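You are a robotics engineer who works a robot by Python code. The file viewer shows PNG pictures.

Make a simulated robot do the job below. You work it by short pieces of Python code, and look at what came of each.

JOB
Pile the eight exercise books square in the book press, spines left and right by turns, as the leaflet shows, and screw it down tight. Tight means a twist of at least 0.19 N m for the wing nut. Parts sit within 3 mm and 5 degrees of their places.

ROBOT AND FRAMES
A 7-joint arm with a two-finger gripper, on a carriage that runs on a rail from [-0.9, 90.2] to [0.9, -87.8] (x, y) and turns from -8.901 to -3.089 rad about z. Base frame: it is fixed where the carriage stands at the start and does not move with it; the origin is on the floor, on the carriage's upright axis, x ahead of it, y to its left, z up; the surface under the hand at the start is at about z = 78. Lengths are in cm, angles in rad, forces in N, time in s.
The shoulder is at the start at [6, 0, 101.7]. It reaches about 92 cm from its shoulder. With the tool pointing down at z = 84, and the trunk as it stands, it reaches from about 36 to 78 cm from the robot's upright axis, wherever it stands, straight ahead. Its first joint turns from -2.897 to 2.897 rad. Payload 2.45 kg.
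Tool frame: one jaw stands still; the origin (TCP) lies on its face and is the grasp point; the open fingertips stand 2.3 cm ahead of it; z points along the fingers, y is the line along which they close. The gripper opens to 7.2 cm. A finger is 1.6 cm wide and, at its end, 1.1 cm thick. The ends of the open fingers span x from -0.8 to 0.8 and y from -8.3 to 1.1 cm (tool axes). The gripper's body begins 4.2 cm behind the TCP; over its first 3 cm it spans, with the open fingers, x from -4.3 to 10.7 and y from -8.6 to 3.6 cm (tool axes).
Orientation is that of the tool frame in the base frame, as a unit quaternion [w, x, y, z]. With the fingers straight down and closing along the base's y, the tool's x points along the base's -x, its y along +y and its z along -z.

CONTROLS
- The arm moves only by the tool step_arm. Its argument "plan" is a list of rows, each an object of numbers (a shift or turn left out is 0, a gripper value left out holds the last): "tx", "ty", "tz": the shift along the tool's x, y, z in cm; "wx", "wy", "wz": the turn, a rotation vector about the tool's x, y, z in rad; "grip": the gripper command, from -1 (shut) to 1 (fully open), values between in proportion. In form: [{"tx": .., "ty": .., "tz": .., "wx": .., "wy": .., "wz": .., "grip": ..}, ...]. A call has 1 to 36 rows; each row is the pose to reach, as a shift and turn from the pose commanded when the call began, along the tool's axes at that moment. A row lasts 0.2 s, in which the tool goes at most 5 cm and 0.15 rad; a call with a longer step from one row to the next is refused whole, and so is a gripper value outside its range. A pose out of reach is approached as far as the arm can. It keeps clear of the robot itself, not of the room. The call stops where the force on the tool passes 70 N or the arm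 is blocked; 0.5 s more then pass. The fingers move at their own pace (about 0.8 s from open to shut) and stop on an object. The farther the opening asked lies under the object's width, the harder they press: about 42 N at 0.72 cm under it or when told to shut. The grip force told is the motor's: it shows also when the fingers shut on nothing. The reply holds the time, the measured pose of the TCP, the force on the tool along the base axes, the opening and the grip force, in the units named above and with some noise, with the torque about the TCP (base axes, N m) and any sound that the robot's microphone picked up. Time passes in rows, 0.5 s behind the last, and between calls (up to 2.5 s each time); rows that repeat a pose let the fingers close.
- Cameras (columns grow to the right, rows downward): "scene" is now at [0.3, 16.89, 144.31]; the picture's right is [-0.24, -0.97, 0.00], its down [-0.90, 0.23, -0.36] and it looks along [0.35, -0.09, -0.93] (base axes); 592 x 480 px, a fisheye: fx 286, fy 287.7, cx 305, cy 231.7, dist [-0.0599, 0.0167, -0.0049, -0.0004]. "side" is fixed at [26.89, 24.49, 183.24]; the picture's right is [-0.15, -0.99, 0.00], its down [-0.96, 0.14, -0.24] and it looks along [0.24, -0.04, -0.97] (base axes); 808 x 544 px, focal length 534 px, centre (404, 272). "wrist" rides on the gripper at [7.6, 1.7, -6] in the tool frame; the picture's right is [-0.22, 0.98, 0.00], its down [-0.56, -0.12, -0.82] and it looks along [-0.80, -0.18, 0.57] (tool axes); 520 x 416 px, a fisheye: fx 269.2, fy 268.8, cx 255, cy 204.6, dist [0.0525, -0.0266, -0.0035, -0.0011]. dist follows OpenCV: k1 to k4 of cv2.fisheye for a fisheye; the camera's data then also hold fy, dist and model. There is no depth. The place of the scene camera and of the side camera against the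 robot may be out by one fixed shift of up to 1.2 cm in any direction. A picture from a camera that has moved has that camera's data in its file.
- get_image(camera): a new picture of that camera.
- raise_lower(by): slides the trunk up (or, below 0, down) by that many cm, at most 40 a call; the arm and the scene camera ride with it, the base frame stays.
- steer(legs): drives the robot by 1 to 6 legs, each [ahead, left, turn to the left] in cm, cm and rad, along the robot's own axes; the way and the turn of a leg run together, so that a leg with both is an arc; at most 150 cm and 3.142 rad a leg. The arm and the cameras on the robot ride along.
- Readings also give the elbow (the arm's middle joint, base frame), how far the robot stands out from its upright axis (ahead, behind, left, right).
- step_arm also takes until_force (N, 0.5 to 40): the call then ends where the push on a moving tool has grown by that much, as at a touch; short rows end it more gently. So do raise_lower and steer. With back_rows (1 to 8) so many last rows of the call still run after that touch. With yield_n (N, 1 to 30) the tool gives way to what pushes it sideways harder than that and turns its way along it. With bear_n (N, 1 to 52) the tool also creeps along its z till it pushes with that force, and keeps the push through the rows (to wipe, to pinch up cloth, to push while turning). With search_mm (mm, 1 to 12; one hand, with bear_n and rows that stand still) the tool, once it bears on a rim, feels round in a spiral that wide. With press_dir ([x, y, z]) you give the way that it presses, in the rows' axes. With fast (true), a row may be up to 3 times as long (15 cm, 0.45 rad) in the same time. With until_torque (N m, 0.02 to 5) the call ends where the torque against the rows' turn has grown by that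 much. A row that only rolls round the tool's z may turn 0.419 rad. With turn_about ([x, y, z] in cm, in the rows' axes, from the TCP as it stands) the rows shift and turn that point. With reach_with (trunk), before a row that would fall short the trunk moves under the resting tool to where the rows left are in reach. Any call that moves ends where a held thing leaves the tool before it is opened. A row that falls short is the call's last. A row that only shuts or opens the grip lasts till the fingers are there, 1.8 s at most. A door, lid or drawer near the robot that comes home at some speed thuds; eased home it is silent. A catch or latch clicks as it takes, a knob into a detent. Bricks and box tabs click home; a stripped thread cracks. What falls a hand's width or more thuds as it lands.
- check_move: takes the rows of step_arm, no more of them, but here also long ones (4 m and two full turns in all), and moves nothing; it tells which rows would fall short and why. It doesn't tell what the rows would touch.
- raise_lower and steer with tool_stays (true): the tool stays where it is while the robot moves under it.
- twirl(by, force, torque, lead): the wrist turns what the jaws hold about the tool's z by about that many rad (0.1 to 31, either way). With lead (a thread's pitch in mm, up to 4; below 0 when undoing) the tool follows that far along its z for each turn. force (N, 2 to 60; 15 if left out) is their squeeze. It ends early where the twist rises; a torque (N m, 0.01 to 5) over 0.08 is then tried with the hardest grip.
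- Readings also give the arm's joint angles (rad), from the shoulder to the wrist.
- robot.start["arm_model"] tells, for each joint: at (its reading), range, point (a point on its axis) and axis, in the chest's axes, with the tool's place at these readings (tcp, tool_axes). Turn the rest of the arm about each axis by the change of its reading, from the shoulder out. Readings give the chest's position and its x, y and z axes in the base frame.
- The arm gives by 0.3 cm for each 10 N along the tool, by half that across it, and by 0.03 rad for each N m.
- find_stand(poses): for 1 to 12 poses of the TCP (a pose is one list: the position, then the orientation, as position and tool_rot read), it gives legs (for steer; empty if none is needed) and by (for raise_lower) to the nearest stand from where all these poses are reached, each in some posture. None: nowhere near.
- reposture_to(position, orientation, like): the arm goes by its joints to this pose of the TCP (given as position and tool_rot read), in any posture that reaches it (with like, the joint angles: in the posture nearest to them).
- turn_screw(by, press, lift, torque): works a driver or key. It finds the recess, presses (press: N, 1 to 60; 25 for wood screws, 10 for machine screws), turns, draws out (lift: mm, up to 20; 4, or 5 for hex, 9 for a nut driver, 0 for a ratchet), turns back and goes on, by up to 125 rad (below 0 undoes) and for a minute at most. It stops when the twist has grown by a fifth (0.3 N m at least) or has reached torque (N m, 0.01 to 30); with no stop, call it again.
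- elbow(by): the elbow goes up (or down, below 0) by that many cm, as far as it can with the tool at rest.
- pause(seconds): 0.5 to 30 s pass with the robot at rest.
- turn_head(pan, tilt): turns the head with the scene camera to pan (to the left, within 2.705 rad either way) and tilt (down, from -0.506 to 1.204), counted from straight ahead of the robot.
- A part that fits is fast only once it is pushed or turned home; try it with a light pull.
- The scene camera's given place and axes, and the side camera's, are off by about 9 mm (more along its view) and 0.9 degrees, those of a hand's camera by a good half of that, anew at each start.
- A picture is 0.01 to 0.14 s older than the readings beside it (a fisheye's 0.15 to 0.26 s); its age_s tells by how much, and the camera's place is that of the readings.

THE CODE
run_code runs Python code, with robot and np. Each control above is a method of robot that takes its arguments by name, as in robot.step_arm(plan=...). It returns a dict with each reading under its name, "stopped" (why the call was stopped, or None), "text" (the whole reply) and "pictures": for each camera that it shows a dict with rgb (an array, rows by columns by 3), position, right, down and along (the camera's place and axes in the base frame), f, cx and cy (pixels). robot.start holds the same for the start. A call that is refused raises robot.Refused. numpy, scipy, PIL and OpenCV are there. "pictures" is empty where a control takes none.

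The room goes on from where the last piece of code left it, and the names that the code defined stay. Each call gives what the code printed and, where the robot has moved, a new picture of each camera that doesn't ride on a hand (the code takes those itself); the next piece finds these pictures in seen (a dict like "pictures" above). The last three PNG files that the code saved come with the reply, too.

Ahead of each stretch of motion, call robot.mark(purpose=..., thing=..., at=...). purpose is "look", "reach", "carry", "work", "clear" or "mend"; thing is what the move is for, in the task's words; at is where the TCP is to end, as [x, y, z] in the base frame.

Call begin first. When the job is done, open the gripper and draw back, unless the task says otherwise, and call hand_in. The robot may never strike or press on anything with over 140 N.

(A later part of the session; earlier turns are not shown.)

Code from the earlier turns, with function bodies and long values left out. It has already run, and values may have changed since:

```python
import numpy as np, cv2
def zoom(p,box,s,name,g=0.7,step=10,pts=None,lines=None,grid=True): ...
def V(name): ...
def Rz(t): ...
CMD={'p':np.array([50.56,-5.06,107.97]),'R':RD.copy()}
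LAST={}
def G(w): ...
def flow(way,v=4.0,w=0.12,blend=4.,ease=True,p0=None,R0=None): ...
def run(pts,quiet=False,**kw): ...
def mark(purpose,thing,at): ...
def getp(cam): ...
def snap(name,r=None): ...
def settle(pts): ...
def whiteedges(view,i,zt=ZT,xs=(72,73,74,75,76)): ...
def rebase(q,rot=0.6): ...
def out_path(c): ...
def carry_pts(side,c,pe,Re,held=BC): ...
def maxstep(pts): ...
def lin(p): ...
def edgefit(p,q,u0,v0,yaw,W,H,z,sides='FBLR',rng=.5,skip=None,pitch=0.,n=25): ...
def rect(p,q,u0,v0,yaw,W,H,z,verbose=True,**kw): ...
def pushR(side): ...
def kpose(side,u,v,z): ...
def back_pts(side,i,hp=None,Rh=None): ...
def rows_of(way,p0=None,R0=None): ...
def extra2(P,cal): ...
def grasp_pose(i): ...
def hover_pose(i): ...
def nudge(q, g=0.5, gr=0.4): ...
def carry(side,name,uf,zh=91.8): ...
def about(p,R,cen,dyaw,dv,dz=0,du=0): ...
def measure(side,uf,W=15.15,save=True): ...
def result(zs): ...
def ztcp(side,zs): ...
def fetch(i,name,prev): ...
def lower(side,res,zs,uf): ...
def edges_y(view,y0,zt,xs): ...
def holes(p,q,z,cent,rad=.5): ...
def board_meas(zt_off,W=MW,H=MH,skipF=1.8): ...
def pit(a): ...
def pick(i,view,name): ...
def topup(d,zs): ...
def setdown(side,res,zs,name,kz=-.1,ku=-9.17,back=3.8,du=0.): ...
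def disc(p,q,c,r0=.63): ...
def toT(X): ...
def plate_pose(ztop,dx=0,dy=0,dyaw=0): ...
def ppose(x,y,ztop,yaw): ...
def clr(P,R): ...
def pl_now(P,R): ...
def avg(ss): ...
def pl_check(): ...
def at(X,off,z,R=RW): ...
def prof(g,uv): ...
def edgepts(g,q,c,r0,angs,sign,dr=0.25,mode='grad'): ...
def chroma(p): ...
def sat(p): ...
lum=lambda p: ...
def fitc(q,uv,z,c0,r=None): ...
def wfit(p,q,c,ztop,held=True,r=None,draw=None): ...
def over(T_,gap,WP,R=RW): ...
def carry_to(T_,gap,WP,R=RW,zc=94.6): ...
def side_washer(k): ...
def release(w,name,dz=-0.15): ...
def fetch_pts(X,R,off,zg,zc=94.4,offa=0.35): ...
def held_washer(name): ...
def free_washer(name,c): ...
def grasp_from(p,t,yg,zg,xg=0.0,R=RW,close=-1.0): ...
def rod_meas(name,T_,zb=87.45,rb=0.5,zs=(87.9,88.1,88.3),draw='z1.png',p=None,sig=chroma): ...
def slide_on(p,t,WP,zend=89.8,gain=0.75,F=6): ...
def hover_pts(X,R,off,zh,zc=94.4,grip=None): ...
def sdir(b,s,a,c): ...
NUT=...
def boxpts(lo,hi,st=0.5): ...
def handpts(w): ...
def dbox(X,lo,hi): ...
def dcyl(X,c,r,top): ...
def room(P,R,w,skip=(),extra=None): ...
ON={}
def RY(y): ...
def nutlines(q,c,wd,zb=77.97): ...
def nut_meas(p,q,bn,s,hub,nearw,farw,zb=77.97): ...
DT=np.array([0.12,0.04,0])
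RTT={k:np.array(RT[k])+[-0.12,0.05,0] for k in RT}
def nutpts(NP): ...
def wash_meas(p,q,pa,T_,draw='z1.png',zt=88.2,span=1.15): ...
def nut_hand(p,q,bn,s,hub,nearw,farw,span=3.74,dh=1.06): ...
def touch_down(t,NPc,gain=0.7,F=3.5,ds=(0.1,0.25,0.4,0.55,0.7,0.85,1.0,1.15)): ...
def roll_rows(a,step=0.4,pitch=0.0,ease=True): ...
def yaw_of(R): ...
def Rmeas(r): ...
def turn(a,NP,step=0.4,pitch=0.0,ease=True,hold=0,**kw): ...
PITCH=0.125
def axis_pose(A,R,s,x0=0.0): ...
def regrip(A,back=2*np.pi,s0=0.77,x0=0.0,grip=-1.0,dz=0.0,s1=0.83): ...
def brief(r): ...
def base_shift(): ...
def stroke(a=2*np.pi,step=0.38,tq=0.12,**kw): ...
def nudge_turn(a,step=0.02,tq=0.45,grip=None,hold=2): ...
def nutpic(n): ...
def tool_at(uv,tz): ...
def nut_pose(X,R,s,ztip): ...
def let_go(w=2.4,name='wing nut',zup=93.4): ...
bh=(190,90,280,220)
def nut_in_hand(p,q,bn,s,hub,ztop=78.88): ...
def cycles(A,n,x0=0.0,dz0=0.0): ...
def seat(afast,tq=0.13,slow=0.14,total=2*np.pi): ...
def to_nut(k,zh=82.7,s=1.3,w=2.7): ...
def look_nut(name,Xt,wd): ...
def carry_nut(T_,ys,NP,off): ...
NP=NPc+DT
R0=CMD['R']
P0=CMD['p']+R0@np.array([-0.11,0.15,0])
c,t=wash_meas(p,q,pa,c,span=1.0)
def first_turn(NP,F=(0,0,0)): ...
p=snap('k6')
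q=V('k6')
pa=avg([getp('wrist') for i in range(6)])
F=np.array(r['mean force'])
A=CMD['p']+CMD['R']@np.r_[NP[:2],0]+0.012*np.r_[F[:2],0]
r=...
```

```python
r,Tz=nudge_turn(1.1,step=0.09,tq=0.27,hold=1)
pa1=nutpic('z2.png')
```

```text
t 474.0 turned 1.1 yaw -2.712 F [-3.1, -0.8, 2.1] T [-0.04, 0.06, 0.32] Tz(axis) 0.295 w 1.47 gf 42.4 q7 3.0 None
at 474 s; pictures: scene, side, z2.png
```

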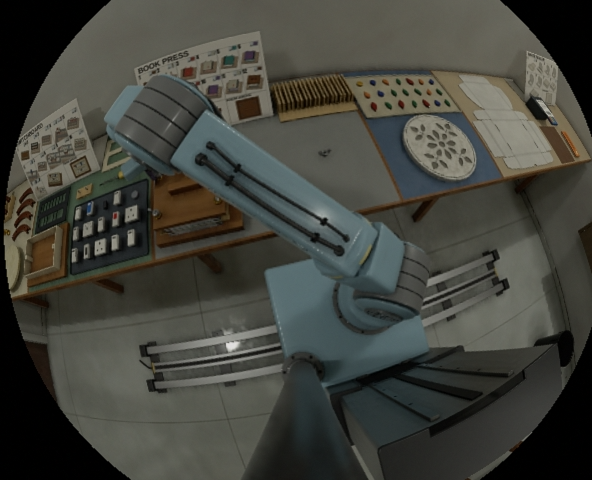

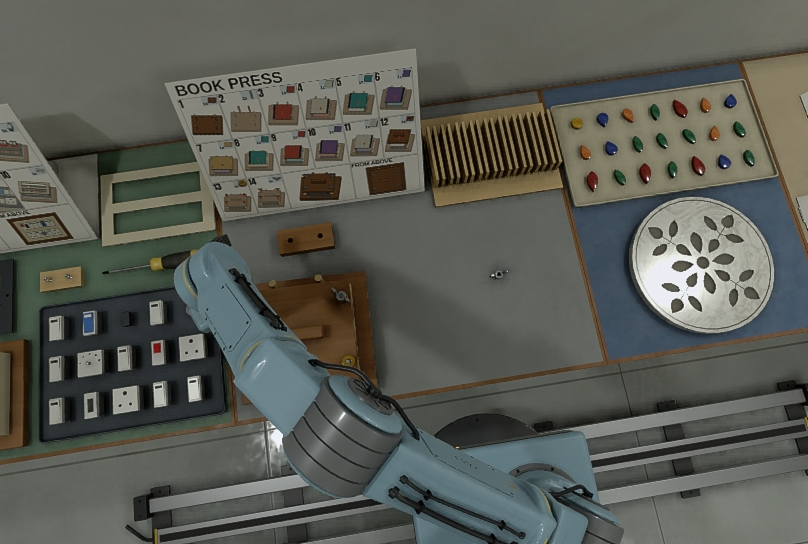

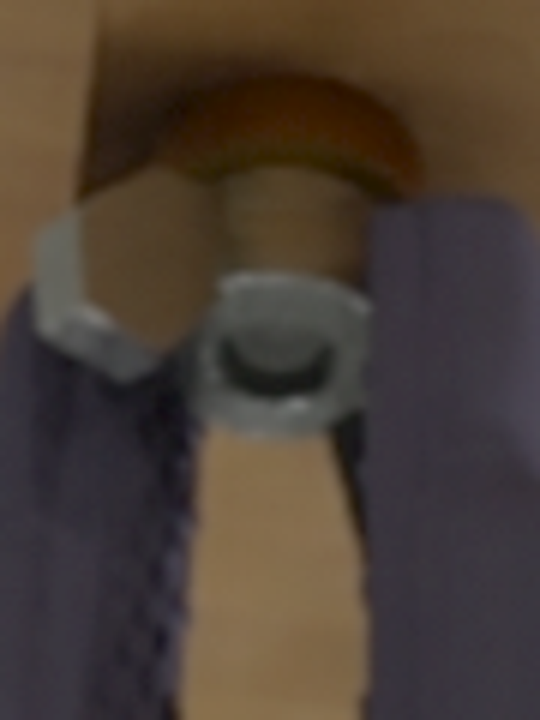

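```python
ON['BL']=90.2
brief(let_go(2.7,zup=93.8))
pts,Xt,wd,R1=to_nut('N4')
txt=robot.check_move(plan=rows_of(pts))['text']; print(txt)
if txt.startswith('every') and min(min(x[1] for x in room(P,R,2.7,('N4',))) for P,R,g in pts)>1.0:
    mark('reach','wing nut',at(Xt,0.85,80.6,R1)); r=run(pts,fast=True)
    p,q,bn=look_nut('j0',Xt,wd)
```

```text
t 475.5 pos [48.64, 48.73, 93.78] F [-0.6, -0.6, 0.2] T [0.0, 0.04, 0.02] w 2.72 gf 0.1 q [-1.045, 0.855, -0.45, 1.342, 0.063, 1.22, 2.908] None
[([49.0, 48.0, 94.0], 1.36), ([49.0, 45.0, 94.0], 1.76), ([49.0, 42.0, 94.0], 2.4), ([49.0, 39.0, 95.0], 2.45), ([49.0, 36.0, 95.0], 2.06), ([49.0, 33.0, 94.0], 1.91), ([48.0, 31.0, 94.0], 1.77), ([48.0, 27.0, 94.0], 2.84), ([48.0, 24.0, 93.0], 6.09), ([48.0, 20.0, 92.0], 9.32), ([48.0, 17.0, 91.0], 10.69), ([48.0, 13.0, 90.0], 13.28), ([48.0, 9.0, 88.0], 13.69), ([48.0, 6.0, 87.0], 13.7), ([48.0, 4.0, 86.0], 11.9), ([48.0, 3.0, 85.0], 11.07), ([48.0, 3.0, 83.0], 10.52), ([48.0, 2.0, 83.0], 10.34), ([48.0, 2.0, 83.0], 10.34), ([48.0, 2.0, 83.0], 10.34)]
every row is in reach
t 479.6 pos [48.22, 2.2, 82.52] dcmd [-0.07 -0.13 -0.18] drot [-0.0005, 0.0056, 0.0006] F [-0.3, 0.0, -0.4] T [-0.01, -0.02, -0.02] w 2.72 gf 0.1 stop None
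   q [0.412, 0.747, 0.452, 2.135, -0.913, 0.503, -1.199] elbow [34.01, -5.61, 129.12] trunk [-49.8, 9.2]
   | mean force: [-0.19, -0.33, -0.44]
   | joints allow a turn about the tool's z of: [6.283, -1.92]
   est [48.24  2.2  82.47] spread [[0.05, -0.02, -0.01], [-0.02, -0.0, 0.05], [-0.02, 0.02, -0.04]] rot-cmd [-0.0013, 0.0053, -0.0004] fk-cam [0.0011, -0.0006, -0.0001]
at 480 s; pictures: scene, side, z1.png
```

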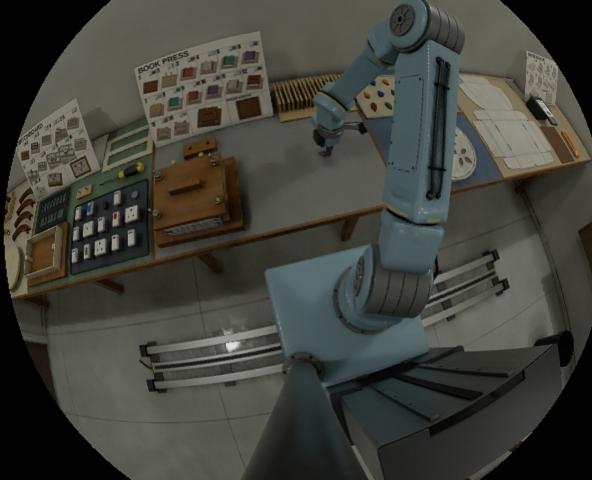

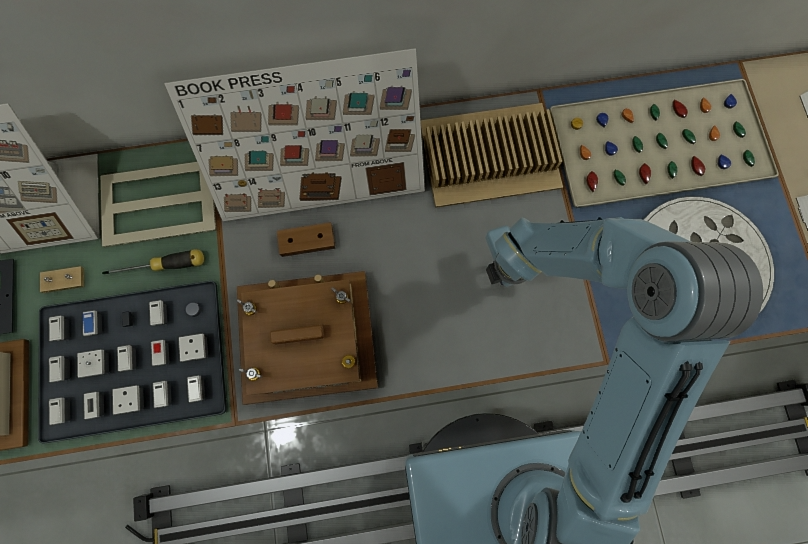

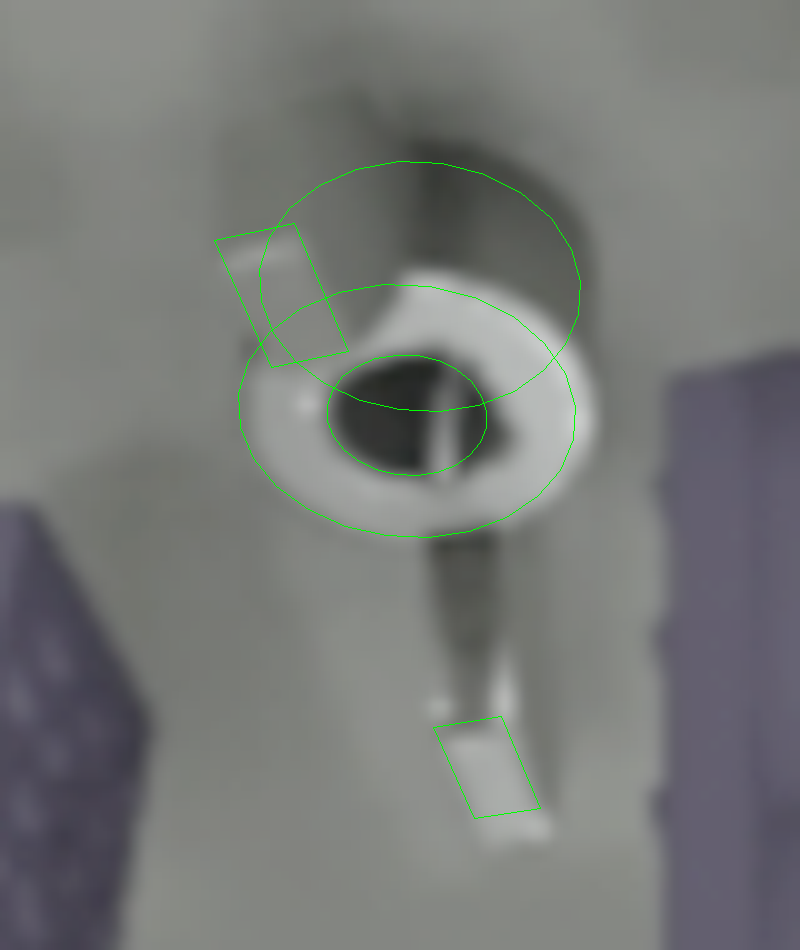

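```python
c,t,ang=nut_meas(p,q,bn,10,(420,415),(262,254),(515,838),zb=77.9)
pts=grasp_from(p,t,0.88,80.53,xg=-0.12,R=R1)[:-3]
print(np.round([q_[0] for q_ in pts],2).tolist())
r=run(pts)
p=snap('j1'); q=V('j1'); pa=avg([getp('wrist') for i in range(5)])
zoom(pa,bh,8,'z1.png',g=0.5,grid=False)
```

```text
hub [49.56  2.73 78.88] tool [-0.3  -1.41  3.58] wing mid [-0.46 -1.48  2.66] span 3.84 angle in tool 0.002
[[48.38, 2.49, 81.81], [48.38, 2.49, 80.91], [48.74, 2.55, 80.76], [48.74, 2.55, 80.76]]
t 481.2 pos [48.67, 2.26, 80.65] dcmd [-0.07 -0.29 -0.11] drot [-0.0005, 0.0056, 0.0006] F [-0.9, -0.2, 1.4] T [-0.01, -0.01, -0.03] w 1.56 gf 41.7 stop None
   q [0.377, 0.789, 0.414, 2.117, -0.934, 0.468, -1.161] elbow [35.37, -5.32, 127.7] trunk [-49.8, 9.2]
   | joints allow a turn about the tool's z of: [6.283, -2.094]
   est [48.66  2.34 80.63] spread [[0.08, 0.05, -0.02], [0.01, -0.08, 0.02], [-0.08, 0.03, -0.0]] rot-cmd [-0.0004, 0.0051, -0.0005] fk-cam [-0.0003, 0.0006, 0.0017]
at 481 s; pictures: scene, side, z1.png
```

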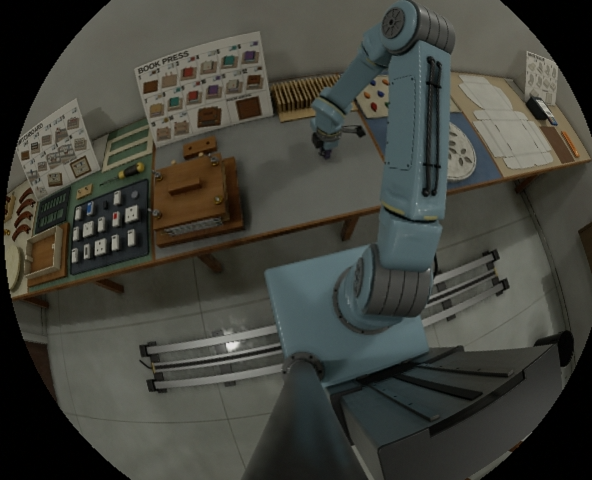

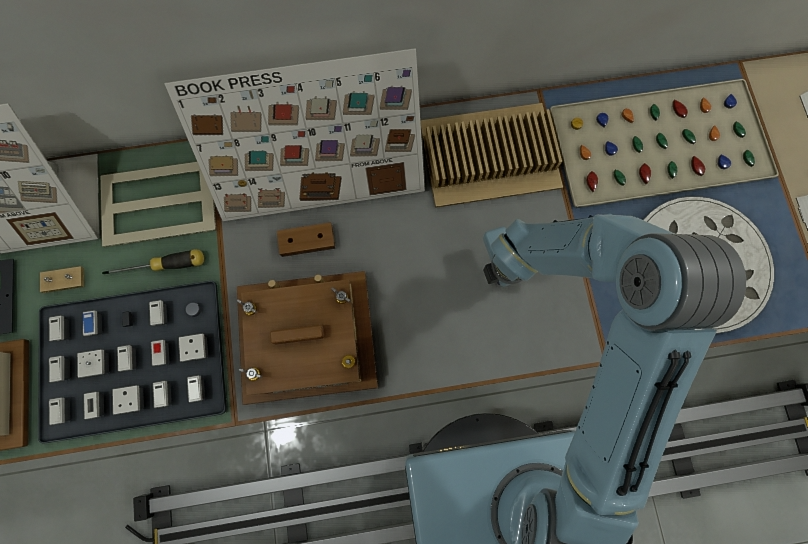

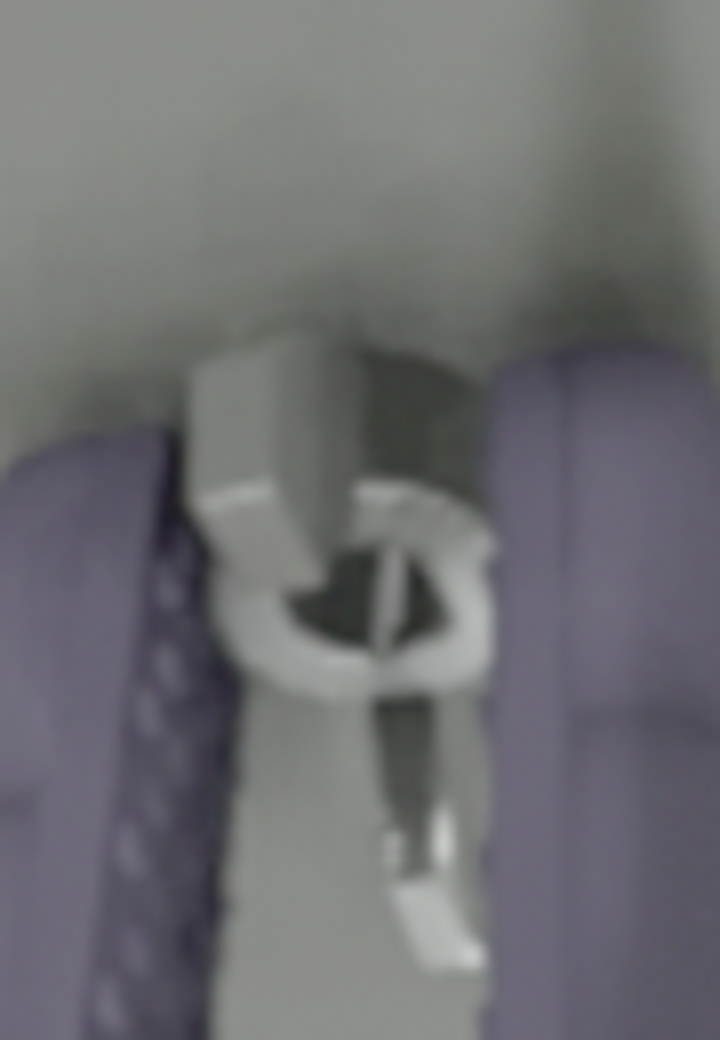

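```python
h=nut_in_hand(p,q,bh,8,(368,598)); NPc=h+[0,0,0.94]; NP=NPc+DT; print(NPc)
del NUT['N4']
T_=RTT['FR']+[-0.1,-0.02,0]
pts,Rs,ok=carry_nut(T_,4.2,NP,np.array([-0.1,-0.08,-0.15]))
if ok:
    mark('carry','wing nut',over(T_,0,NP,Rs)); r=run(pts,fast=True)
    p=snap('j3'); q=V('j3'); pa=avg([getp('wrist') for i in range(6)]); c,t=wash_meas(p,q,pa,T_-p['R']@DT)
```

```text
by height [-0.23 -0.86  1.74] by width [-0.1  -0.82  1.61]
[-0.18 -0.85  2.63]
[([49.0, 3.0, 82.0], 9.6), ([48.0, 3.0, 84.0], 10.05), ([48.0, 6.0, 86.0], 10.49), ([46.0, 9.0, 87.0], 11.41), ([45.0, 12.0, 89.0], 10.22), ([44.0, 15.0, 90.0], 8.78), ([43.0, 18.0, 91.0], 6.84), ([41.0, 22.0, 93.0], 6.52), ([40.0, 25.0, 94.0], 5.67), ([39.0, 28.0, 95.0], 3.46), ([38.0, 31.0, 94.0], 2.39), ([37.0, 32.0, 94.0], 1.68), ([37.0, 33.0, 93.0], 0.93), ([37.0, 33.0, 93.0], 0.65), ([37.0, 33.0, 93.0], 0.65), ([37.0, 33.0, 93.0], 0.65)]
every row is in reach
t 484.5 pos [36.79, 33.22, 92.54] dcmd [ 0.04 -0.13  0.01] drot [-0.0013, 0.0062, 0.0005] F [-0.4, 0.8, -0.6] T [0.02, -0.02, -0.01] w 1.56 gf 42.1 stop None
   q [0.045, 0.754, 1.094, 2.115, -1.185, 1.018, -2.864] elbow [35.02, 6.83, 129.8] trunk [-49.8, 9.2]
   | mean force: [-0.46, 0.26, -0.37]
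   | joints allow a turn about the tool's z of: [6.283, -0.175]
   est [36.86 33.23 92.5 ] spread [[0.02, 0.01, 0.05], [-0.07, -0.01, 0.04], [0.05, -0.0, -0.08]] rot-cmd [-0.0028, 0.0066, 0.0026] fk-cam [-0.0009, 0.0005, -0.0022]
washer [35.93 33.47 88.2 ] tool [-0.22 -0.91  4.31] sd 0.011 free r 1.085
at 485 s; pictures: scene, side, z1.png
```

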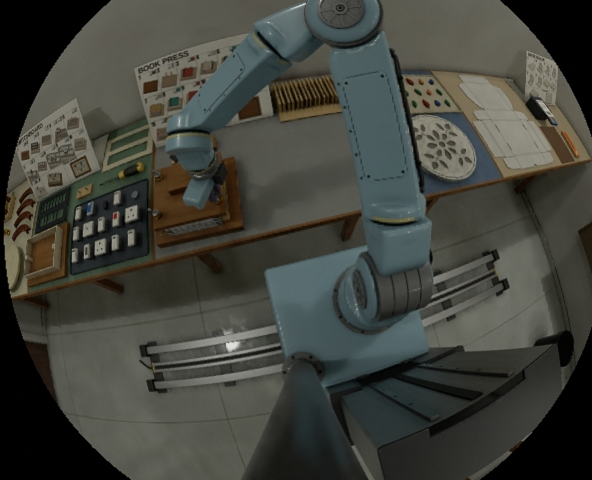

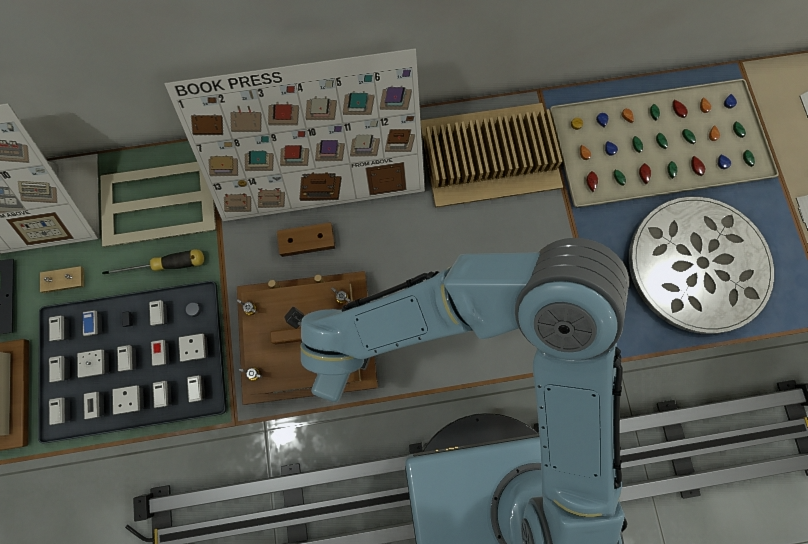

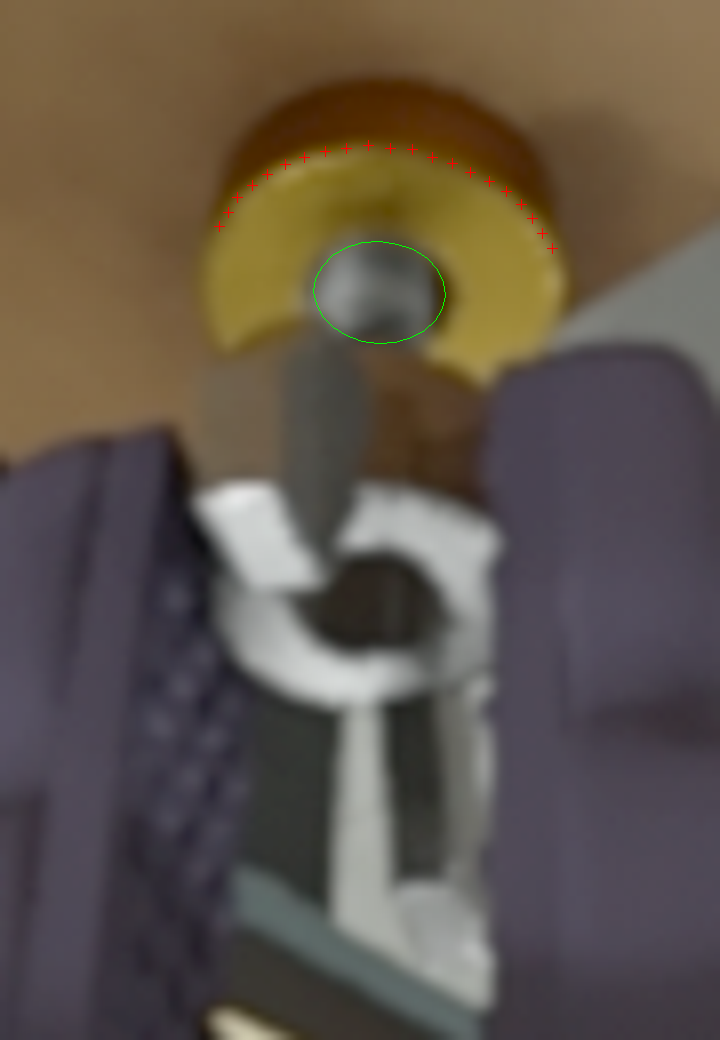

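```python
r=touch_down(t+[0.02,-0.02,0],NPc,gain=0.7,F=4,ds=(0.2,0.45,0.7,0.9,1.05,1.2,1.35,1.5))
p=snap('j4'); q=V('j4'); pa=avg([getp('wrist') for i in range(6)]); c,t=wash_meas(p,q,pa,c,span=1.0)
```

```text
t 486.1 pos [36.78, 33.23, 91.6] dcmd [ 0.03 -0.12 -0.93] drot [-0.0013, 0.0062, 0.0005] F [-0.2, 0.7, -0.1] T [-0.02, -0.02, 0.02] w 1.56 gf 42.0 stop stopped in row 5: the force on the tool changed by as much as was asked; the commanded pose now lies on the row's line, as far along as the tool got
   q [0.03, 0.764, 1.075, 2.124, -1.201, 0.997, -2.836] elbow [35.45, 7.29, 129.52] trunk [-49.8, 9.2]
   | joints allow a turn about the tool's z of: [6.283, -0.175]
   | stopped in row 5: the force on the tool changed by as much as was asked; the commanded pose now lies on the row's line, as far along as the tool got
   est [36.74 33.28 91.66] spread [[-0.01, 0.01, 0.05], [0.04, -0.05, -0.06], [-0.02, 0.03, 0.01]] rot-cmd [-0.0038, 0.0066, 0.001] fk-cam [0.0007, -0.0013, -0.0005]
washer [35.95 33.44 88.2 ] tool [-0.22 -0.75  3.46] sd 0.037 free r 1.039
at 486 s; pictures: scene, side, z1.png
```

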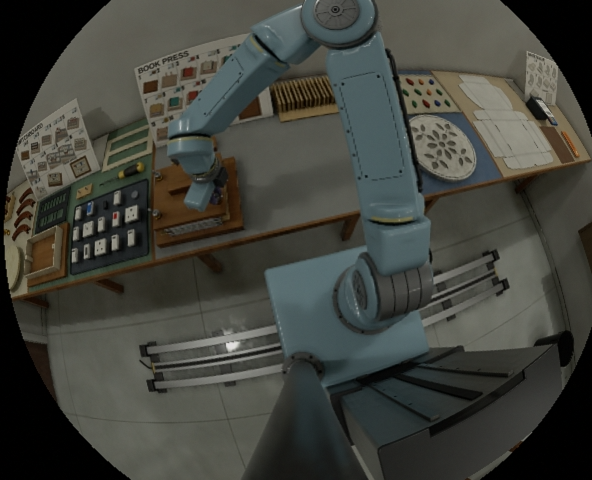

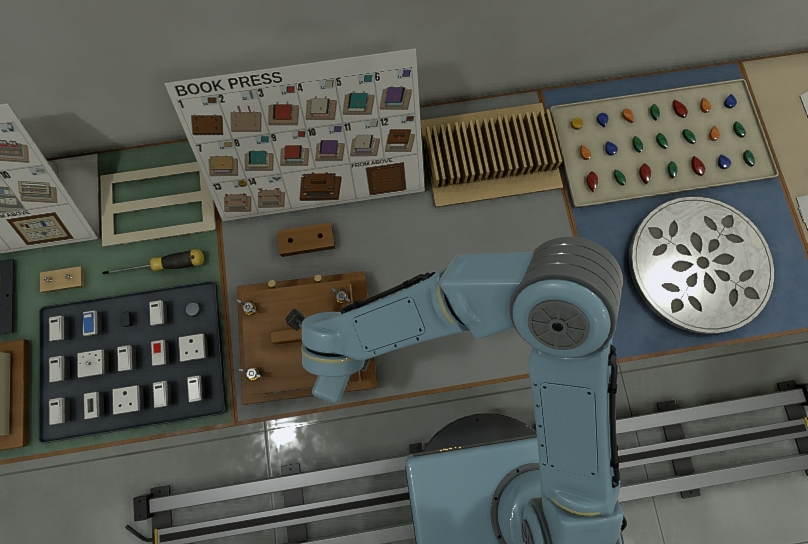

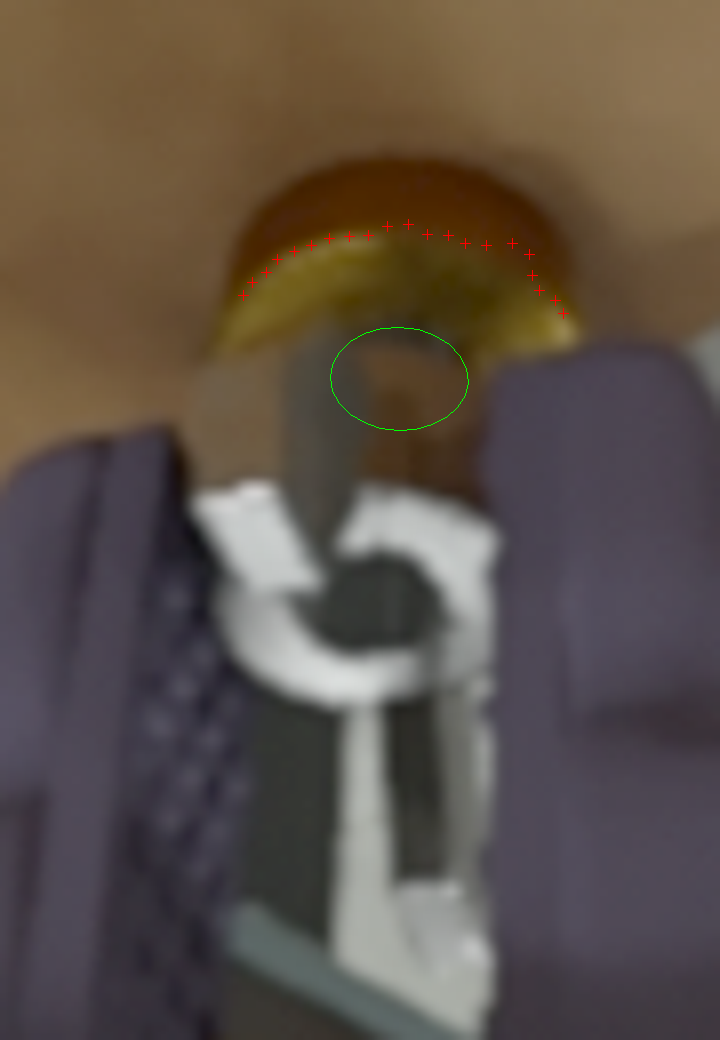

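```python
r=first_turn(NP,(0,0,0))
p=snap('j5'); q=V('j5'); pa=avg([getp('wrist') for i in range(6)]); zoom(pa,bh,8,'z1.png',g=0.6,grid=False)
```

```text
t 492.2 pos [35.5, 34.02, 91.5] F [-1.8, -4.8, 2.9] T [-0.04, -0.03, -0.04] w 1.56 gf 41.4 q [-0.501, 0.501, 0.354, 2.135, -0.483, 0.653, 0.223] None
t 495.0 pos [36.67, 33.41, 91.53] F [0.1, -3.4, -9.2] T [-0.01, -0.02, 0.07] w 1.56 gf 41.8 q [-1.077, 0.517, -0.422, 2.126, 0.211, 0.67, 2.285] None
pull, mean force [-0.49, -3.14, -8.83]
   est [36.7  33.34 91.53] spread [[0.0, -0.03, 0.02], [-0.03, 0.07, 0.0], [0.03, -0.04, -0.02]] rot-cmd [-0.0025, 0.0057, 0.0039] fk-cam [-0.0003, 0.0004, -0.0005]
at 495 s; pictures: scene, side, z1.png
```

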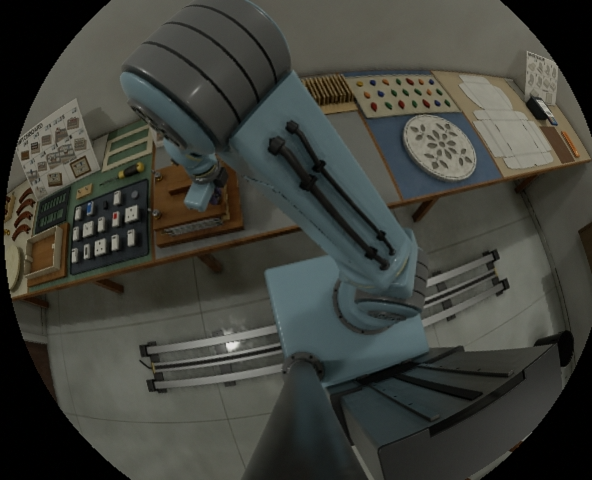

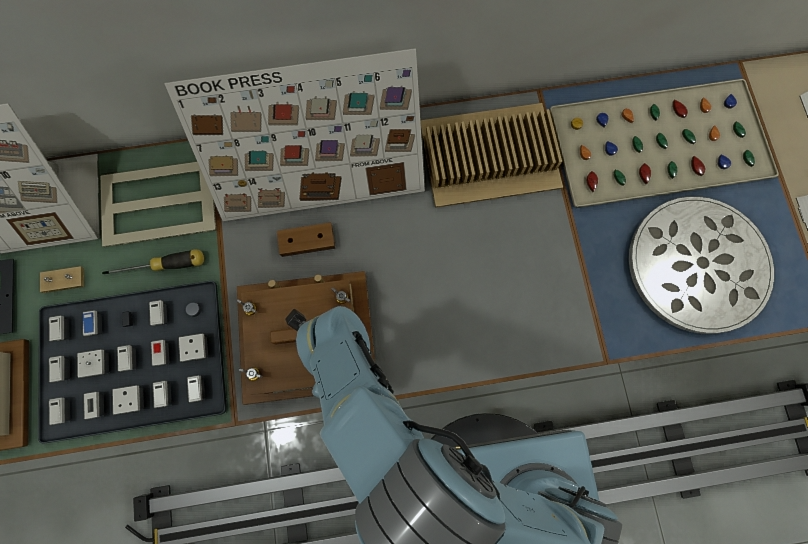

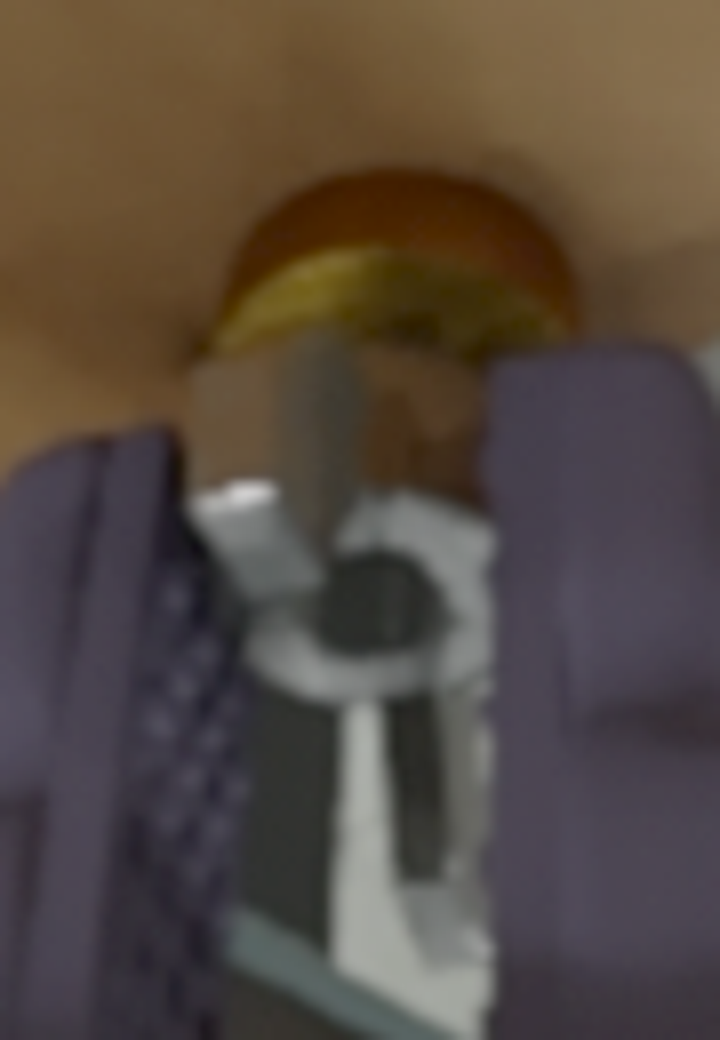

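```python
F=np.array(r['mean force']); A=CMD['p']+CMD['R']@np.r_[NP[:2],0]+0.015*np.r_[F[:2],0]; print(A)
r=cycles(A,2,x0=NP[0],dz0=-0.33)
if not r['stopped']:
    r=regrip(A,grip=-1.0); brief(r)
    r,d=stroke(a=5.4,step=0.36,tq=0.1)
pa0=nutpic('z1.png')
```

```text
[36.04 33.53 91.81]
t 501.1 pos [36.76, 33.31, 91.47] F [3.6, -0.7, 0.4] T [-0.02, -0.02, 0.03] w 1.59 gf 24.3 q [0.005, 0.742, 1.031, 2.128, -1.168, 0.96, -2.847] None
t 505.5 turned 6.28 axis [36.05 33.68 91.4 ] TCPz 91.4 F [ 0.8  2.5 -1.3] Ftool [ 2.6 -0.5  1.3] T [0.01, -0.06, -0.09] Tz(axis) -0.069 w 1.59 q [-1.07, 0.517, -0.415, 2.133, 0.22, 0.653, 2.279] stop None
t 511.5 pos [36.74, 33.13, 91.26] F [-0.4, 0.8, 0.1] T [0.02, 0.01, 0.01] w 1.59 gf 23.6 q [0.037, 0.775, 1.086, 2.129, -1.222, 0.998, -2.826] None
t 516.0 turned 6.28 axis [35.93 33.55 91.31] TCPz 91.31 F [-4.1  0.6 -0.1] Ftool [-1.5 -3.9  0.1] T [0.03, 0.1, 0.04] Tz(axis) 0.028 w 1.55 q [-0.983, 0.506, -0.302, 2.128, 0.119, 0.639, 2.396] stop None
t 521.4 pos [36.49, 33.14, 91.08] F [-1.7, 1.0, -0.1] T [-0.01, 0.02, -0.03] w 1.47 gf 41.7 q [0.101, 0.888, 1.225, 2.135, -1.389, 1.147, -2.758] None
t 527.0 turned 5.4 axis [35.9  33.58 91.1 ] TCPz 91.1 F [-2.5 -1.4  1. ] Ftool [-0.4 -2.8 -1. ] T [0.01, -0.01, 0.03] Tz(axis) 0.027 w 1.47 q [-0.431, 0.529, 0.41, 2.119, -0.546, 0.656, 2.145] stop None
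at 527 s; pictures: scene, side, z1.png
```

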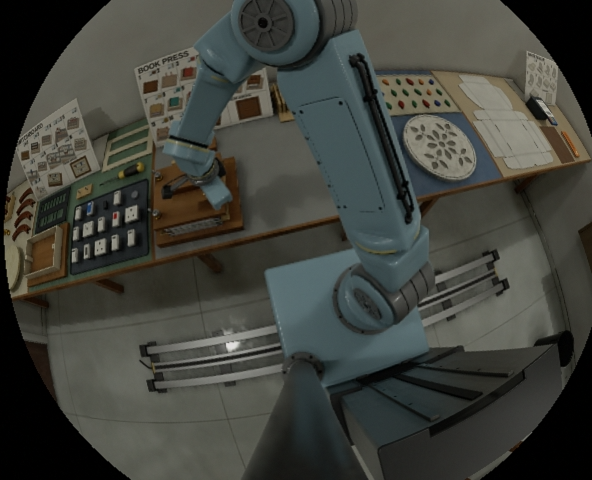

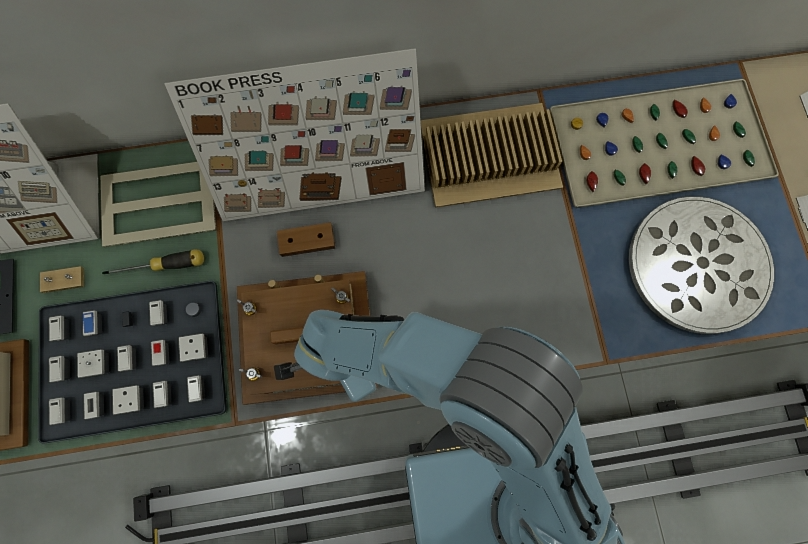

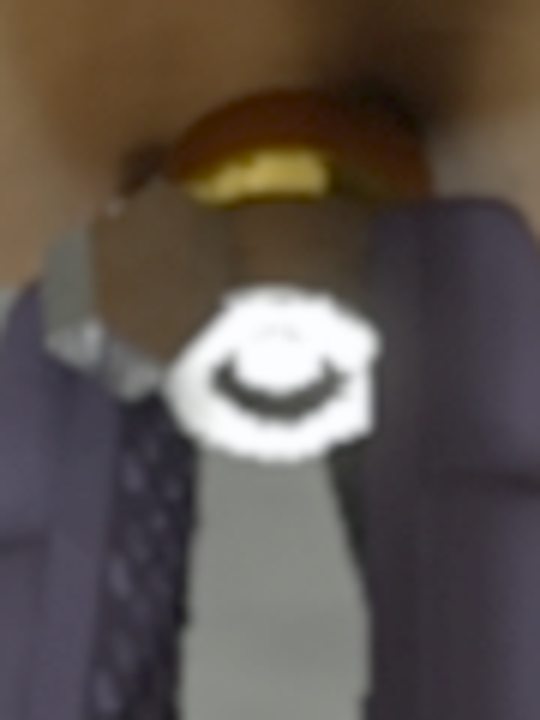

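```python
r,Tz=nudge_turn(1.08,step=0.09,tq=0.29,hold=1)
pa1=nutpic('z2.png')
```

```text
t 530.2 turned 1.08 yaw -2.272 F [-3.2, 0.0, 0.4] T [0.02, 0.05, 0.28] Tz(axis) 0.263 w 1.47 gf 41.6 q7 2.796 None
at 530 s; pictures: scene, side, z2.png
```

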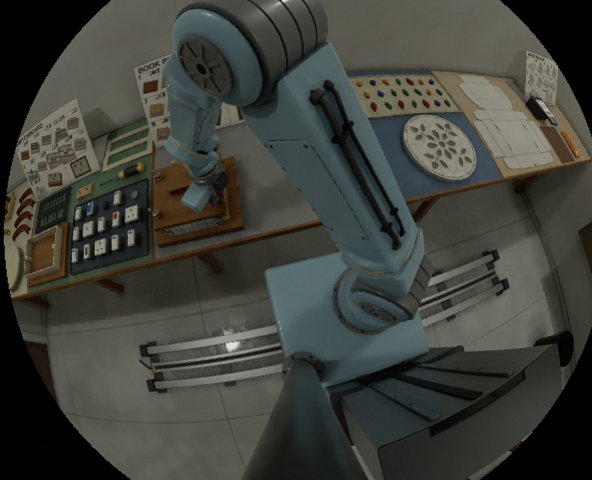

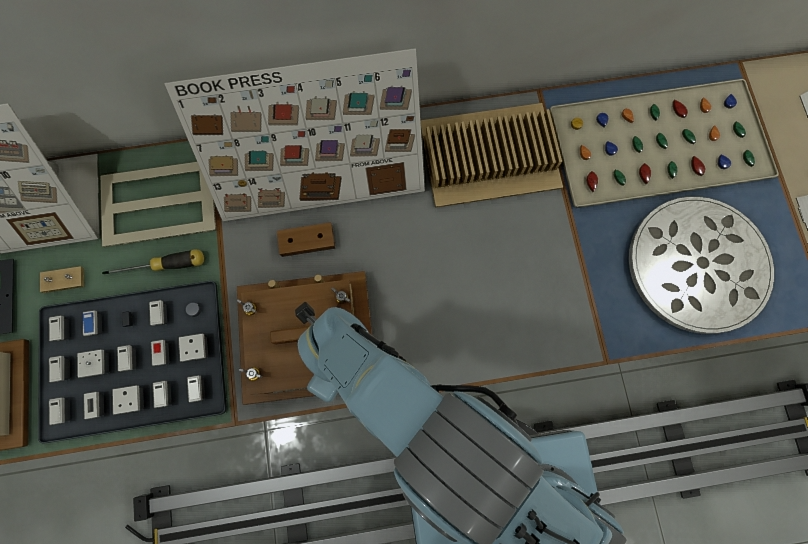

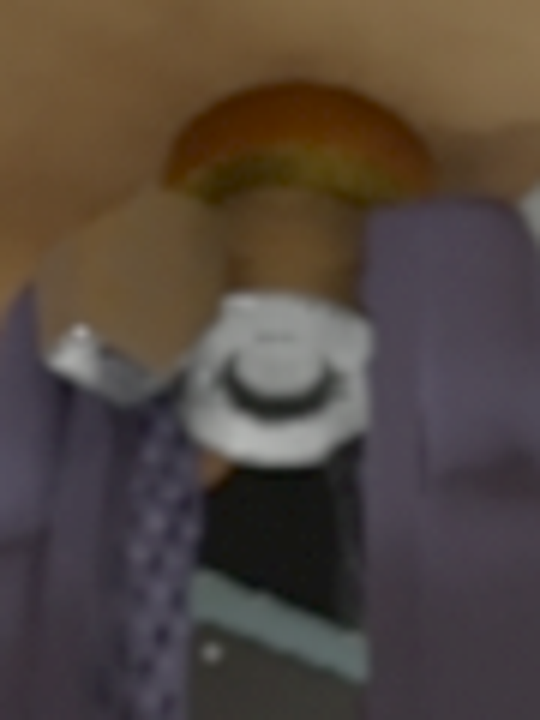

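```python
ON['FR']=90.2
P0,R0=CMD['p'].copy(),CMD['R'].copy(); P1=P0+0.4*R0[:,1]; end=np.array([41.,15.,101.])
mark('clear','book press',end)
first=[(P0,R0,G(2.7)),(P1+[0,0,0.3],R0,None),(np.r_[P1[:2],92.6],R0,None)]
y0=yaw_of(R0)
fl=flow([(np.r_[P1[:2],96.5],RY(y0+0.03),None,3.5),(np.array([38,27,99.]),RY(y0+0.35),1.0,4.0),(end,RY(y0+0.8),None,3.0)],v=4.0,w=0.13,blend=2.5,p0=first[-1][0],R0=R0)
pts=first+fl
print([(np.round(P,0).tolist(),g) for P,R,g in pts]); txt=robot.check_move(plan=rows_of(pts))['text']; print(txt)
if txt.startswith('every'): r=run(pts)
sa=avg([getp('side') for i in range(10)]); zoom(sa,(225,255,385,415),6,'z1.png',grid=False)
sc=avg([getp('scene') for i in range(10)]); zoom(sc,(140,140,260,255),8,'z2.png',grid=False)
pa=avg([getp('wrist') for i in range(4)]); zoom(pa,(0,0,520,416),2,'z3.png',grid=False)
```

```text
[([37.0, 33.0, 91.0], -0.25), ([37.0, 33.0, 91.0], None), ([37.0, 33.0, 93.0], None), ([37.0, 33.0, 94.0], None), ([37.0, 32.0, 96.0], 1.0), ([37.0, 30.0, 97.0], 1.0), ([38.0, 28.0, 98.0], 1.0), ([38.0, 26.0, 99.0], None), ([39.0, 24.0, 100.0], None), ([40.0, 21.0, 100.0], None), ([40.0, 18.0, 100.0], None), ([41.0, 16.0, 101.0], None), ([41.0, 15.0, 101.0], None)]
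every row is in reach
t 533.5 pos [41.38, 15.05, 100.82] dcmd [ 0.38  0.05 -0.18] drot [0.0054, 0.0059, 0.0026] F [0.2, 0.3, -0.5] T [-0.05, -0.02, -0.03] w 7.2 gf 0.0 stop None
   q [-0.36, 0.211, -0.093, 2.192, -0.188, 0.866, 1.491] elbow [17.51, 8.78, 140.39] trunk [-49.8, 9.2]
   | joints allow a turn about the tool's z of: [4.014, -5.236]
at 534 s; pictures: scene, side, z1.png, z2.png, z3.png
```

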